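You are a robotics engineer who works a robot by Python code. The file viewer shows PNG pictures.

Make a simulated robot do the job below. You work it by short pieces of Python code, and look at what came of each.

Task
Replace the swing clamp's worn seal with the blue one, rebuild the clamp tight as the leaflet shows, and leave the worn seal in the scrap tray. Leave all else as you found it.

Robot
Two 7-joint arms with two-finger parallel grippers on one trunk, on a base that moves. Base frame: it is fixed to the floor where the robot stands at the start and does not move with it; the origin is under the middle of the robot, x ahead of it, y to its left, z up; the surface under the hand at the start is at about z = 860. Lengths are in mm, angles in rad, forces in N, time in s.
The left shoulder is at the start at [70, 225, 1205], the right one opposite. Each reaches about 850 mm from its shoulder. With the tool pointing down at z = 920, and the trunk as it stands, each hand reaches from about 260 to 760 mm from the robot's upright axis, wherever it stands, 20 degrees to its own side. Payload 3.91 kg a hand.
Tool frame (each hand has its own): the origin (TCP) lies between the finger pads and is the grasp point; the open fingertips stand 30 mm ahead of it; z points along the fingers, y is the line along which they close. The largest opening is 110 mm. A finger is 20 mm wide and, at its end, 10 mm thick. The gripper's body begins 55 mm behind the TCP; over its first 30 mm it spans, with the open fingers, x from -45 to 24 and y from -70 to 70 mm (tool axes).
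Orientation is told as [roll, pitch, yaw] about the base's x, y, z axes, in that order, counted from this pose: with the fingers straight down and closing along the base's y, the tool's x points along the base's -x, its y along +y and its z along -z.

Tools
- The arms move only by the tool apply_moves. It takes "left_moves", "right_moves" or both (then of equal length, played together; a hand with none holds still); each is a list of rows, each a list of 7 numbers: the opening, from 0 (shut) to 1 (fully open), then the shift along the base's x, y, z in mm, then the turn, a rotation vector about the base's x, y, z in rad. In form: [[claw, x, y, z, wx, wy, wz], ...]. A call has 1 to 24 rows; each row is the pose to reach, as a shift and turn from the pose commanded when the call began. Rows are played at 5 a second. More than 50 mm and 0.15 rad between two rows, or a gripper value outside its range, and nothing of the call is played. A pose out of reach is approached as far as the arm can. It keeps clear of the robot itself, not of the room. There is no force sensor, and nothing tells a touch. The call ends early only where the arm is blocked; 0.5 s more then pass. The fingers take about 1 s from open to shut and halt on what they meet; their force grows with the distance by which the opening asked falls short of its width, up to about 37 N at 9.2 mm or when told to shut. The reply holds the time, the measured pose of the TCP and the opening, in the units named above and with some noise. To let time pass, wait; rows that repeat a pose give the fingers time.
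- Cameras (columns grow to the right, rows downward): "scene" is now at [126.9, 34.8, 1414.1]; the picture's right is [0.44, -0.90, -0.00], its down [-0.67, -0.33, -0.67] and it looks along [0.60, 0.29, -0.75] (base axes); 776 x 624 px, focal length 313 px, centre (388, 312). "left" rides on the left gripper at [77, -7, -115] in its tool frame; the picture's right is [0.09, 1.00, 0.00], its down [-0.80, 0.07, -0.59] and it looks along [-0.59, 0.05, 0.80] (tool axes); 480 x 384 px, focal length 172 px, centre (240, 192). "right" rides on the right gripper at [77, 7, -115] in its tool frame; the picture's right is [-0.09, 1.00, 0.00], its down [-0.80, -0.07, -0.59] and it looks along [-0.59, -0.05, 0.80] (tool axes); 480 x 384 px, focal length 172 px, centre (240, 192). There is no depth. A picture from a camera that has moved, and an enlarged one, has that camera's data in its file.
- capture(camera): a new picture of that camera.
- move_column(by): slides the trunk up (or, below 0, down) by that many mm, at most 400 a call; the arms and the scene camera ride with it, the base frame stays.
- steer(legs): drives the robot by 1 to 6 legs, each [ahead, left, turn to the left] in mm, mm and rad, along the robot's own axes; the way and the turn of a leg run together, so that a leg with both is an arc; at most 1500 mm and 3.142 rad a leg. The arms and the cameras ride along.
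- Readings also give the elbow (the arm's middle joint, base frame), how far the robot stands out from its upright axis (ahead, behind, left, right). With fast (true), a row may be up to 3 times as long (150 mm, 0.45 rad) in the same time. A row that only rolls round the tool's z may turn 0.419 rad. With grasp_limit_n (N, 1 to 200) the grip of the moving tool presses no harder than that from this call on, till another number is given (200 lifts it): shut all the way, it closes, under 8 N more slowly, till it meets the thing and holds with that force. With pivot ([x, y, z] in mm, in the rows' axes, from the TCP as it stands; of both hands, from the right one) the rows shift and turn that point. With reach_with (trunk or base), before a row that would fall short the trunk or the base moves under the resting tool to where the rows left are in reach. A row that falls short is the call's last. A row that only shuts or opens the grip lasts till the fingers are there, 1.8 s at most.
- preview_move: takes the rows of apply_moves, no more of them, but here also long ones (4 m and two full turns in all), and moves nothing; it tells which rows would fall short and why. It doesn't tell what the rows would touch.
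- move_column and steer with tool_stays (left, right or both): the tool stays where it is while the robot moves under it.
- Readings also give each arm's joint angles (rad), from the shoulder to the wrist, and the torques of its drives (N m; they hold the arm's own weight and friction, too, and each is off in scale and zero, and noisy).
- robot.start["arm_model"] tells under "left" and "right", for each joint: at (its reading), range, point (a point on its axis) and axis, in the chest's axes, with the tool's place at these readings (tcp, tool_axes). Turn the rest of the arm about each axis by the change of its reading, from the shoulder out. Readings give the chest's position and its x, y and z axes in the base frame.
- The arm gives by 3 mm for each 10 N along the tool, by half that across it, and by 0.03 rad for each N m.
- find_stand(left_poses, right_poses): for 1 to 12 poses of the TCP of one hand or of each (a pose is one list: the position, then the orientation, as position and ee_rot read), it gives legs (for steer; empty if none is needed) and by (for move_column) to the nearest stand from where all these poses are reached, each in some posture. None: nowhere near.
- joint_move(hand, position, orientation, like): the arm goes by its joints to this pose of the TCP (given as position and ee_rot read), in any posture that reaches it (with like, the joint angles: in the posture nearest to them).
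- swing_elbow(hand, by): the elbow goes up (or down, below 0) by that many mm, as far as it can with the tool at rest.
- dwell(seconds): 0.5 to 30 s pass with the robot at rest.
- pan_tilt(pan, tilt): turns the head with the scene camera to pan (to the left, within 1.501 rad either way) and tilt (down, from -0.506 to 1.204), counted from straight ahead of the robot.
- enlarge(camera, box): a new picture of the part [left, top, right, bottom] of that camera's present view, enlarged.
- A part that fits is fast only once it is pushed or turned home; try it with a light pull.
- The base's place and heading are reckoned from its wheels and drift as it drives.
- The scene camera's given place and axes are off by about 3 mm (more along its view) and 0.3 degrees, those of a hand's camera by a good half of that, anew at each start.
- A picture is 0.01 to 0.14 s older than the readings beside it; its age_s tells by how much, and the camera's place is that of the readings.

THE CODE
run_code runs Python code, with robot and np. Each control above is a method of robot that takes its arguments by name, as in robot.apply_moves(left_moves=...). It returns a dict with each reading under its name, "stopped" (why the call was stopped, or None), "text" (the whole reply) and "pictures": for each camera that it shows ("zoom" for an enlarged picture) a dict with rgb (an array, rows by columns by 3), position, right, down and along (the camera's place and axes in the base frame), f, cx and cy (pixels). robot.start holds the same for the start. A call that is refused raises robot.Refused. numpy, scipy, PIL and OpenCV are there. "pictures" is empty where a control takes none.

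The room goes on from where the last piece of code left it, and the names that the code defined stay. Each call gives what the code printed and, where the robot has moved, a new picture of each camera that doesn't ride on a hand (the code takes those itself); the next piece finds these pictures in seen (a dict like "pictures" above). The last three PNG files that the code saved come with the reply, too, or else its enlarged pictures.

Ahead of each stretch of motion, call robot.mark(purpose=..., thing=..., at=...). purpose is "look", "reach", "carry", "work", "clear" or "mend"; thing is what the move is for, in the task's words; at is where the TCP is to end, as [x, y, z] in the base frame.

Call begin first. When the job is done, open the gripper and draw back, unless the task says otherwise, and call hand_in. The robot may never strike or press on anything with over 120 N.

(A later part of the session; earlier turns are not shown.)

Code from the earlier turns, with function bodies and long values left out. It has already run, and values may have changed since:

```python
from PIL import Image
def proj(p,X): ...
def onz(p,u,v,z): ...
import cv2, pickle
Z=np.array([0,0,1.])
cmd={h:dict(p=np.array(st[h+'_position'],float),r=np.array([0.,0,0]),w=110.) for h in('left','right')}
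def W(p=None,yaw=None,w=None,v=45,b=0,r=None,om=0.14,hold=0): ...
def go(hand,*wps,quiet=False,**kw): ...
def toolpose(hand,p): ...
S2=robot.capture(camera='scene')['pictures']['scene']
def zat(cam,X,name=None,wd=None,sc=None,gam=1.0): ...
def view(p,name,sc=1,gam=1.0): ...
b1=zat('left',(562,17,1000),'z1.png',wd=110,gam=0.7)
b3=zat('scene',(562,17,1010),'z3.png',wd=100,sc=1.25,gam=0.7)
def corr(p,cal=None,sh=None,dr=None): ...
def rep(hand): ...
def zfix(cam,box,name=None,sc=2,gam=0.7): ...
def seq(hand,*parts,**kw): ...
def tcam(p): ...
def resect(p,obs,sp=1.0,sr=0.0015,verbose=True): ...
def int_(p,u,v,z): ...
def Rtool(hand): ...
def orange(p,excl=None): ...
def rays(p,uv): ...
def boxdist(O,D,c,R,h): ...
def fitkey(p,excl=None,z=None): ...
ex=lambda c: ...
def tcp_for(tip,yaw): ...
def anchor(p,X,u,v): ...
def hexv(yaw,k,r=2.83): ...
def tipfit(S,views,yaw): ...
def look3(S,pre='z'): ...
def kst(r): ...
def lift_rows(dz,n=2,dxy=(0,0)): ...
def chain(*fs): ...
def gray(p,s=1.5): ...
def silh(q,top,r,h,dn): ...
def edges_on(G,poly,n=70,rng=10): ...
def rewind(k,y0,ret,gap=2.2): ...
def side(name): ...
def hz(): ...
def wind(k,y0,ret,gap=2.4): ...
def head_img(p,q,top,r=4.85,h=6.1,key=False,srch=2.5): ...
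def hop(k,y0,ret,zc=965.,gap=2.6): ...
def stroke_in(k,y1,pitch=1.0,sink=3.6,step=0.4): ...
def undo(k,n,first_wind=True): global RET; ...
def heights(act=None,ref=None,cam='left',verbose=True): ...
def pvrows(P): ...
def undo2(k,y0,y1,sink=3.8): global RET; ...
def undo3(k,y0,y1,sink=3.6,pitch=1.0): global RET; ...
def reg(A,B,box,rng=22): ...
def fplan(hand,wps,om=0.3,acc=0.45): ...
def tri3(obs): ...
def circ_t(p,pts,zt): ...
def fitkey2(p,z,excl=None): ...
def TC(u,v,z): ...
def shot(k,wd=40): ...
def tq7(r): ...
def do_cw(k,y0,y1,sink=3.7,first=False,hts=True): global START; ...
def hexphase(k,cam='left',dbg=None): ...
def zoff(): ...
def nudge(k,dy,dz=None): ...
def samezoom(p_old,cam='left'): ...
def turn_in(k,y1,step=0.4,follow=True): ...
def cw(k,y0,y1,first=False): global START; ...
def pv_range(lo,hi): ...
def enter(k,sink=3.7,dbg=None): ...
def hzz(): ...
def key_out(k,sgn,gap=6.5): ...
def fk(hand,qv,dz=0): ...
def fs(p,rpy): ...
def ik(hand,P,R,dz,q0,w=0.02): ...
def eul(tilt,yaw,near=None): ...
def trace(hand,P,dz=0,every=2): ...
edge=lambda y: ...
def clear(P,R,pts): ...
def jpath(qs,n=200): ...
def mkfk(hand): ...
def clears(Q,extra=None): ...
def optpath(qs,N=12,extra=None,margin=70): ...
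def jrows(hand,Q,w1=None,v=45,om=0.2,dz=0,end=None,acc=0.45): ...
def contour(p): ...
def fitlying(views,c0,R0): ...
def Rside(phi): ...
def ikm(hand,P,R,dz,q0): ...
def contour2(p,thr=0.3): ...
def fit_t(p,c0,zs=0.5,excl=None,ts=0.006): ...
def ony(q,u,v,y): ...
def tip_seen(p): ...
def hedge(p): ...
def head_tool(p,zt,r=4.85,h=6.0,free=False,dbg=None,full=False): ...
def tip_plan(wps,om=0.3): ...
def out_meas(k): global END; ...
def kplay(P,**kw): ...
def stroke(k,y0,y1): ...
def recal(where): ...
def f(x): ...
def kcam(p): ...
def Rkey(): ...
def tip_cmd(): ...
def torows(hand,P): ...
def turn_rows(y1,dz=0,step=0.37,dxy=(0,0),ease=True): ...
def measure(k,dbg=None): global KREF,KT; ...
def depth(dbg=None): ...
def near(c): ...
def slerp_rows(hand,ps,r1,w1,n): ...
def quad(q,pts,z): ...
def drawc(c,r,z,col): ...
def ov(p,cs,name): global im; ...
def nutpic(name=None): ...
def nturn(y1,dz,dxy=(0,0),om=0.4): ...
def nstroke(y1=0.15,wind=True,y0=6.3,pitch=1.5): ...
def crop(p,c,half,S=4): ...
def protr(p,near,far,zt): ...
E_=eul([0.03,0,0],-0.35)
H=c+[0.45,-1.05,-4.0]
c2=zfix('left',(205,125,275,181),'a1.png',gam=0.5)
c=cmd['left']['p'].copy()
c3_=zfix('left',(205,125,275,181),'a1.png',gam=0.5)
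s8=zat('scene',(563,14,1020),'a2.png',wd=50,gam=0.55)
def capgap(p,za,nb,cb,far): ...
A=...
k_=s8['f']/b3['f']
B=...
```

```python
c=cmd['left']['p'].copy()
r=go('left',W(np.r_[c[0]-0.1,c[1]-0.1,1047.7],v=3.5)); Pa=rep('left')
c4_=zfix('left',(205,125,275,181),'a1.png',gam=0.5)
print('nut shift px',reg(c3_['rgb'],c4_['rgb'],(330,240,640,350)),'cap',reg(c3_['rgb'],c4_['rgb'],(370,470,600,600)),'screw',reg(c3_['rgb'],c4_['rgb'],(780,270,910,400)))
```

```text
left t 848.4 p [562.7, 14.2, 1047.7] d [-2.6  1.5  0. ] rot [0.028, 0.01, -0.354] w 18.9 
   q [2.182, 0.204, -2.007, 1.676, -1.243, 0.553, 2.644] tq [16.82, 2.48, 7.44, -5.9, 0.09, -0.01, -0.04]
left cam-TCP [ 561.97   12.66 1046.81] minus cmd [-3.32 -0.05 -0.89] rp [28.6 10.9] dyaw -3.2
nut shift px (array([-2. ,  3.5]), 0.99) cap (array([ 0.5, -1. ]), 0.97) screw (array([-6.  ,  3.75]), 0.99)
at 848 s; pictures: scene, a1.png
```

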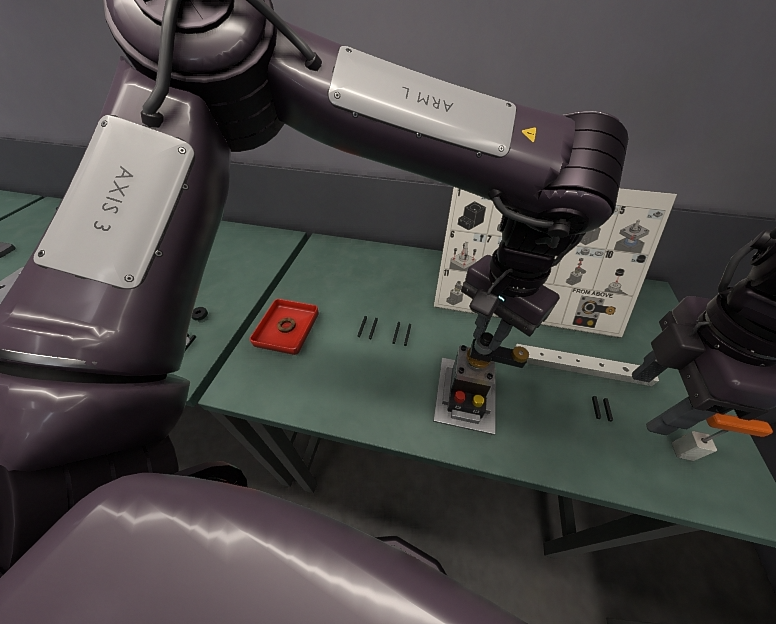

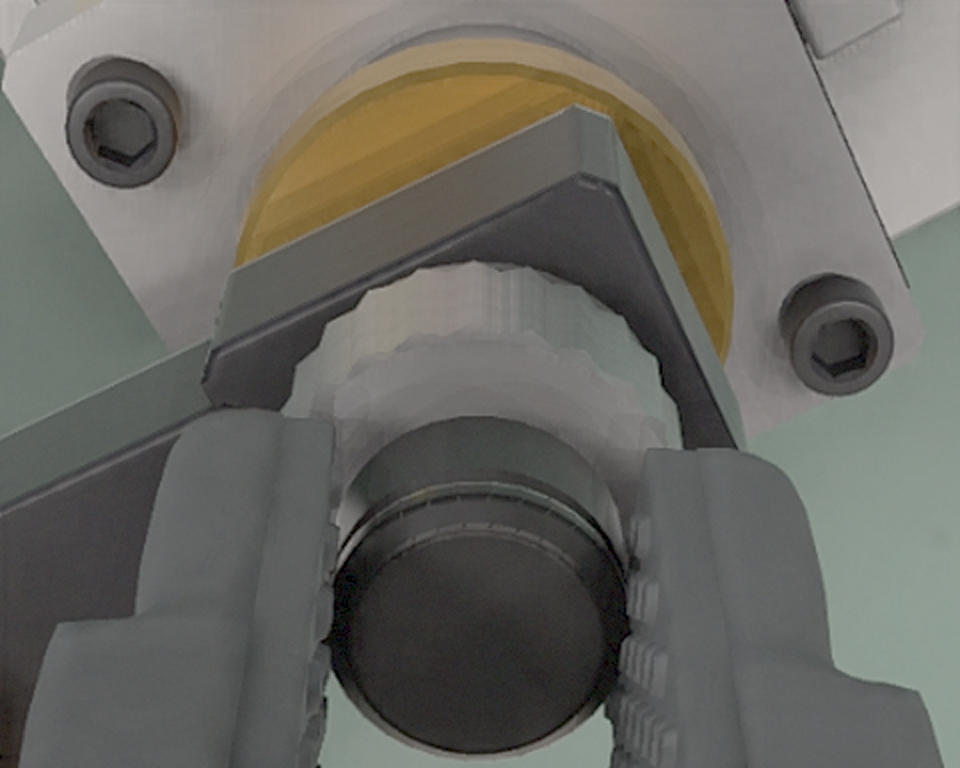

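```python
c=cmd['left']['p'].copy()
robot.mark(purpose='clear',thing='black cap',at=[515.,225.,1085.])
r=seq('left',('g',34),[W(c+[0,0,34],w=40,v=20,b=14),W((515,225,1085),r=[0,0,-0.15],w=60,v=38)])
F1=zat('scene',(565,0,975),'a1.png',wd=130,gam=0.6)
F2=zat('scene',(563,14,1015),'a2.png',wd=50,gam=0.55)
F3=zat('left',(565,5,975),'a3.png',wd=110,sc=2,gam=0.6)
```

```text
left t 852.4 p [511.9, 225.9, 1086.8] d [-3.1  0.9  1.8] rot [-0.006, 0.001, -0.149] w 59.8 
   q [2.531, 0.846, -2.258, 2.068, -1.372, 0.557, 2.487] tq [10.92, -4.57, 6.38, -4.76, 0.07, 0.02, -0.01]
at 852 s; pictures: scene, a1.png, a2.png, a3.png
```

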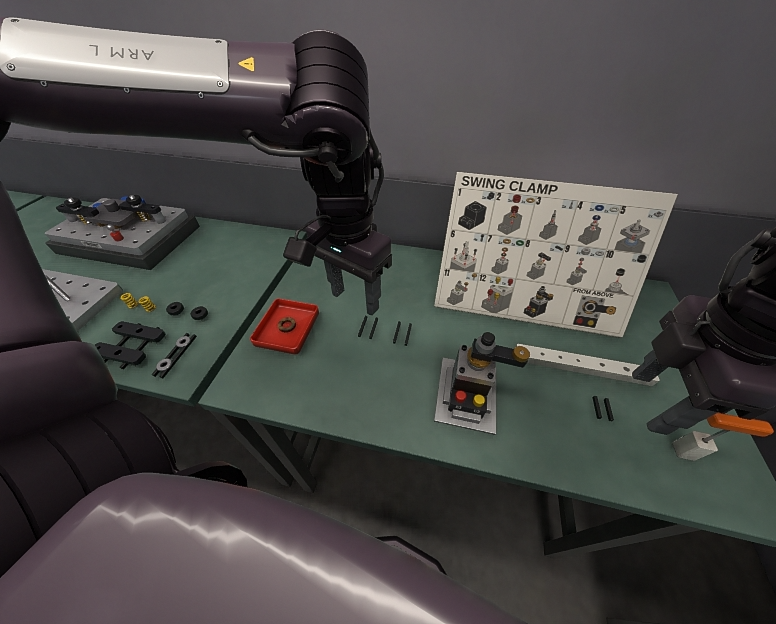

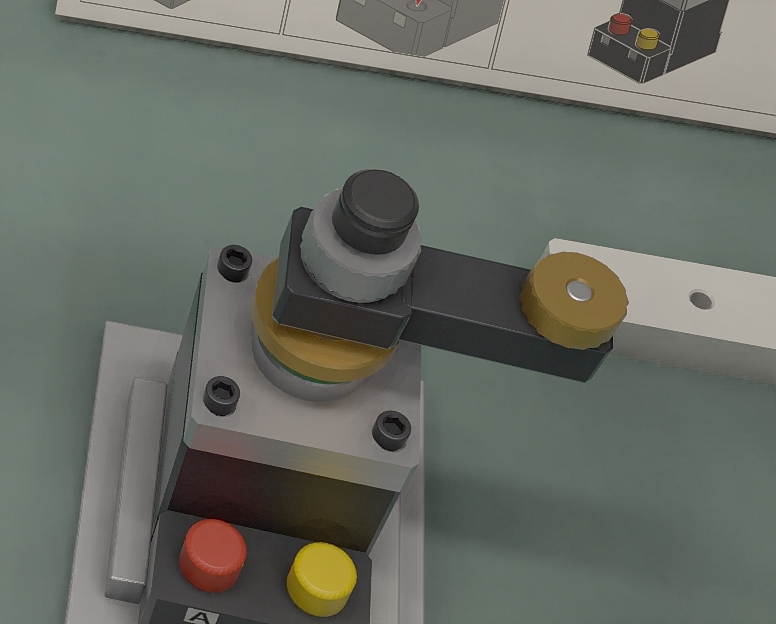

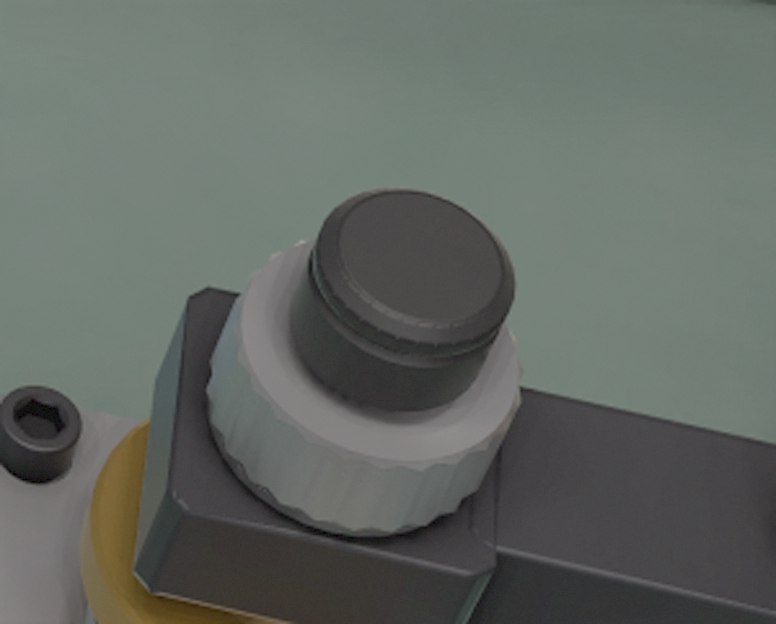

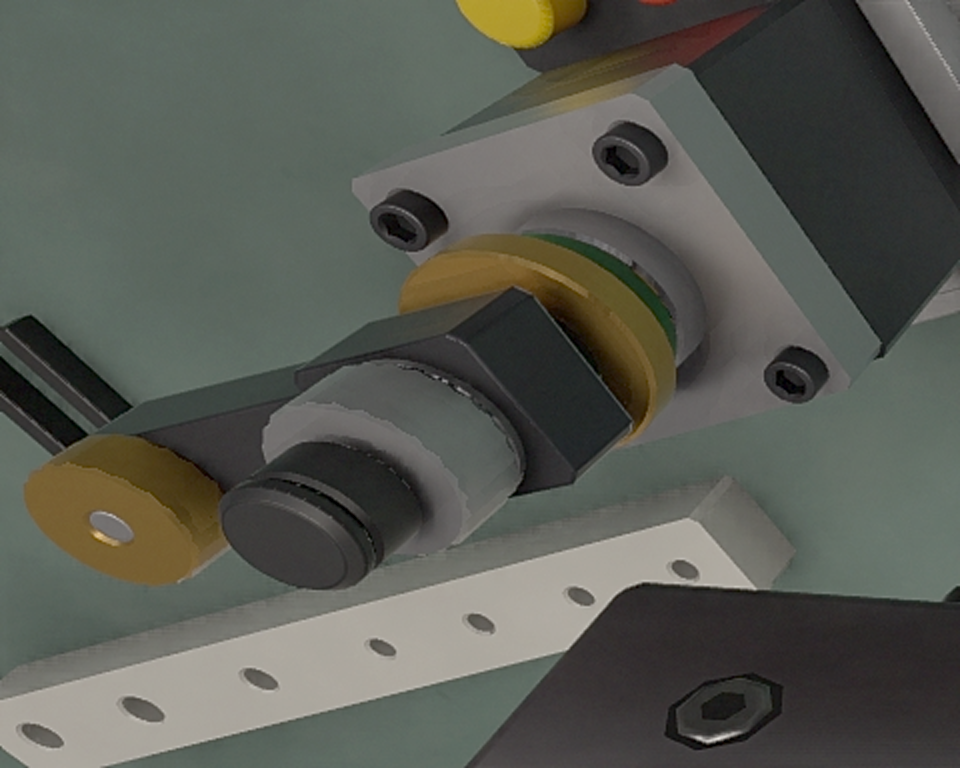

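```python
def front(p,c,half=55,res=0.12):
    """same view of the clamp from two scene pictures: resample on a plane facing the camera"""
    q=corr(dict(p,cam='scene'),sh=np.zeros(6)); d=np.array(c)-np.array([222,24,1418.]); d/=np.linalg.norm(d); rt=np.cross(d,Z); rt/=np.linalg.norm(rt); dn=np.cross(d,rt)
    g=np.arange(-half,half,res); X=np.array(c)+g[None,:,None]*rt+g[:,None,None]*dn; uv=proj(q,X)-0.5
    return cv2.remap(p['rgb'],uv[...,0].astype(np.float32),uv[...,1].astype(np.float32),cv2.INTER_CUBIC)
Fn=zat('scene',(565,0,990),None,wd=100,gam=0.6)
A=front(b3,(565,-5,990),60,0.15); B=front(Fn,(565,-5,990),60,0.15); Image.fromarray(np.clip(np.hstack([A,B])*1.3,0,255).astype(np.uint8)).save('a1.png')
now_=robot.capture(camera='scene')['pictures']['scene']
Image.fromarray(np.hstack([S2['rgb'],now_['rgb']])).save('a2.png')
p=robot.enlarge(camera='scene',box=[235,280,345,368])['pictures']['zoom']; view(p,'a3.png',1,0.7);
```

```text
at 852 s; pictures: a1.png, a2.png, a3.png
```

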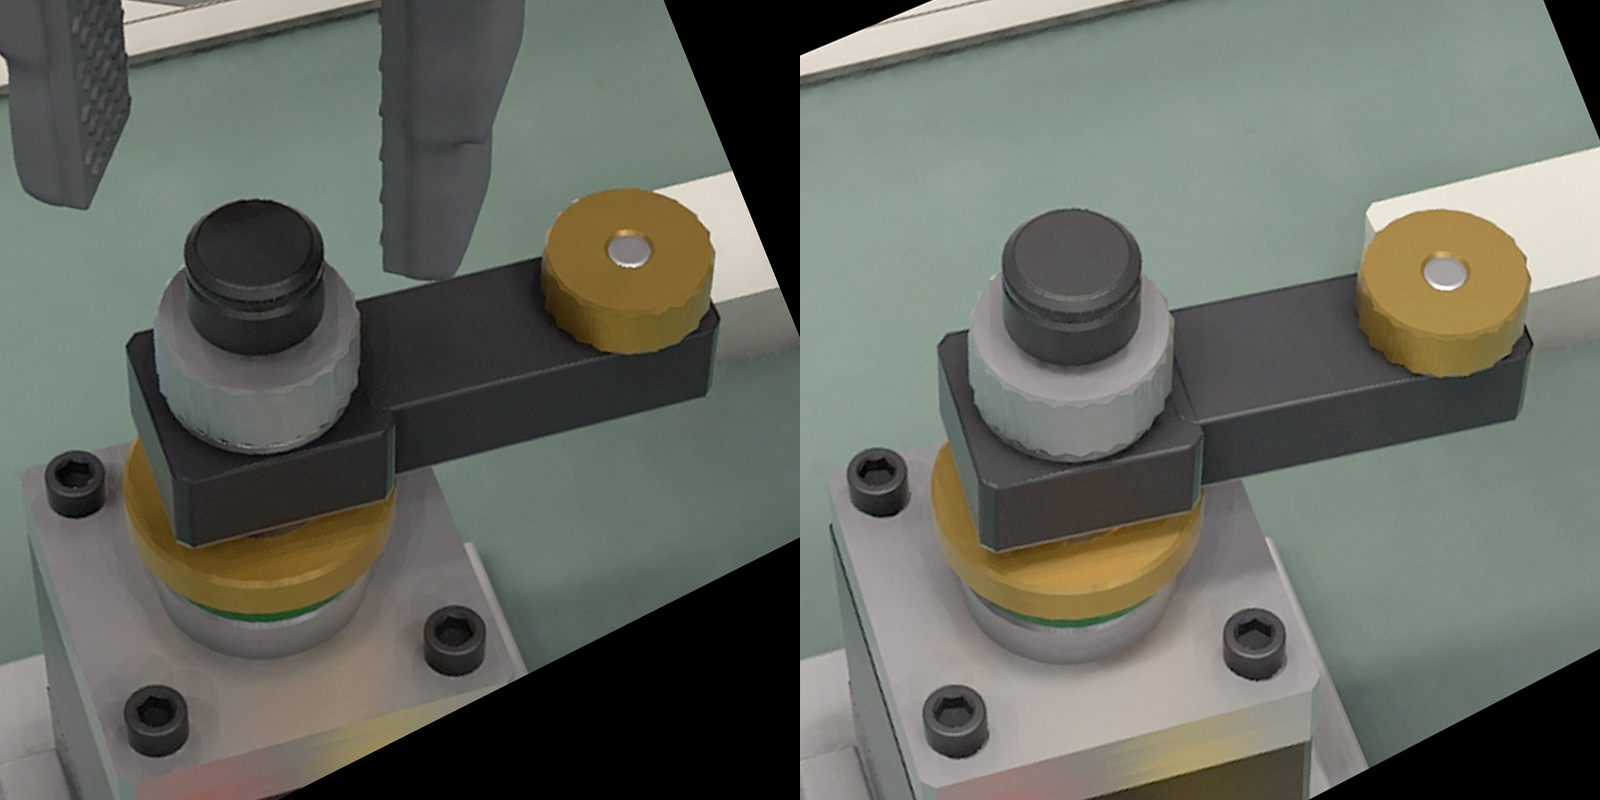

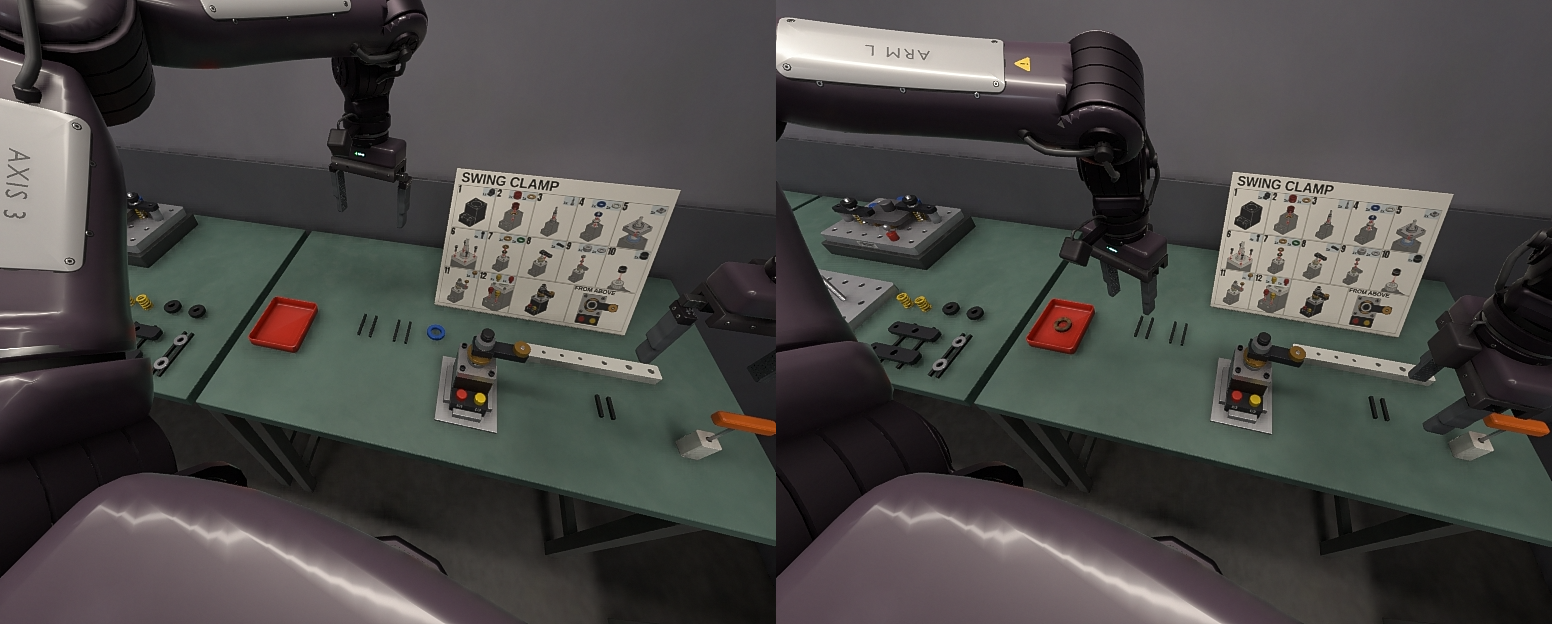

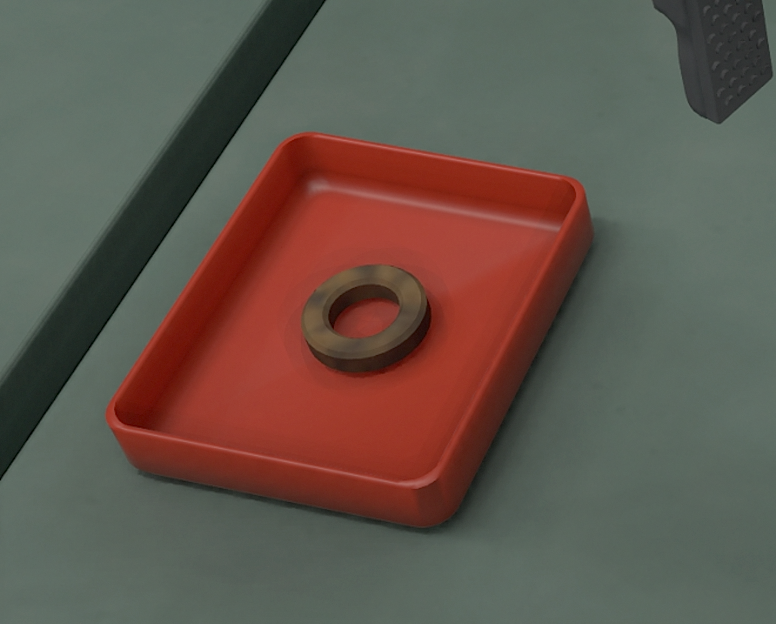

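Request:
hand_in()

```text
Handed in.
```

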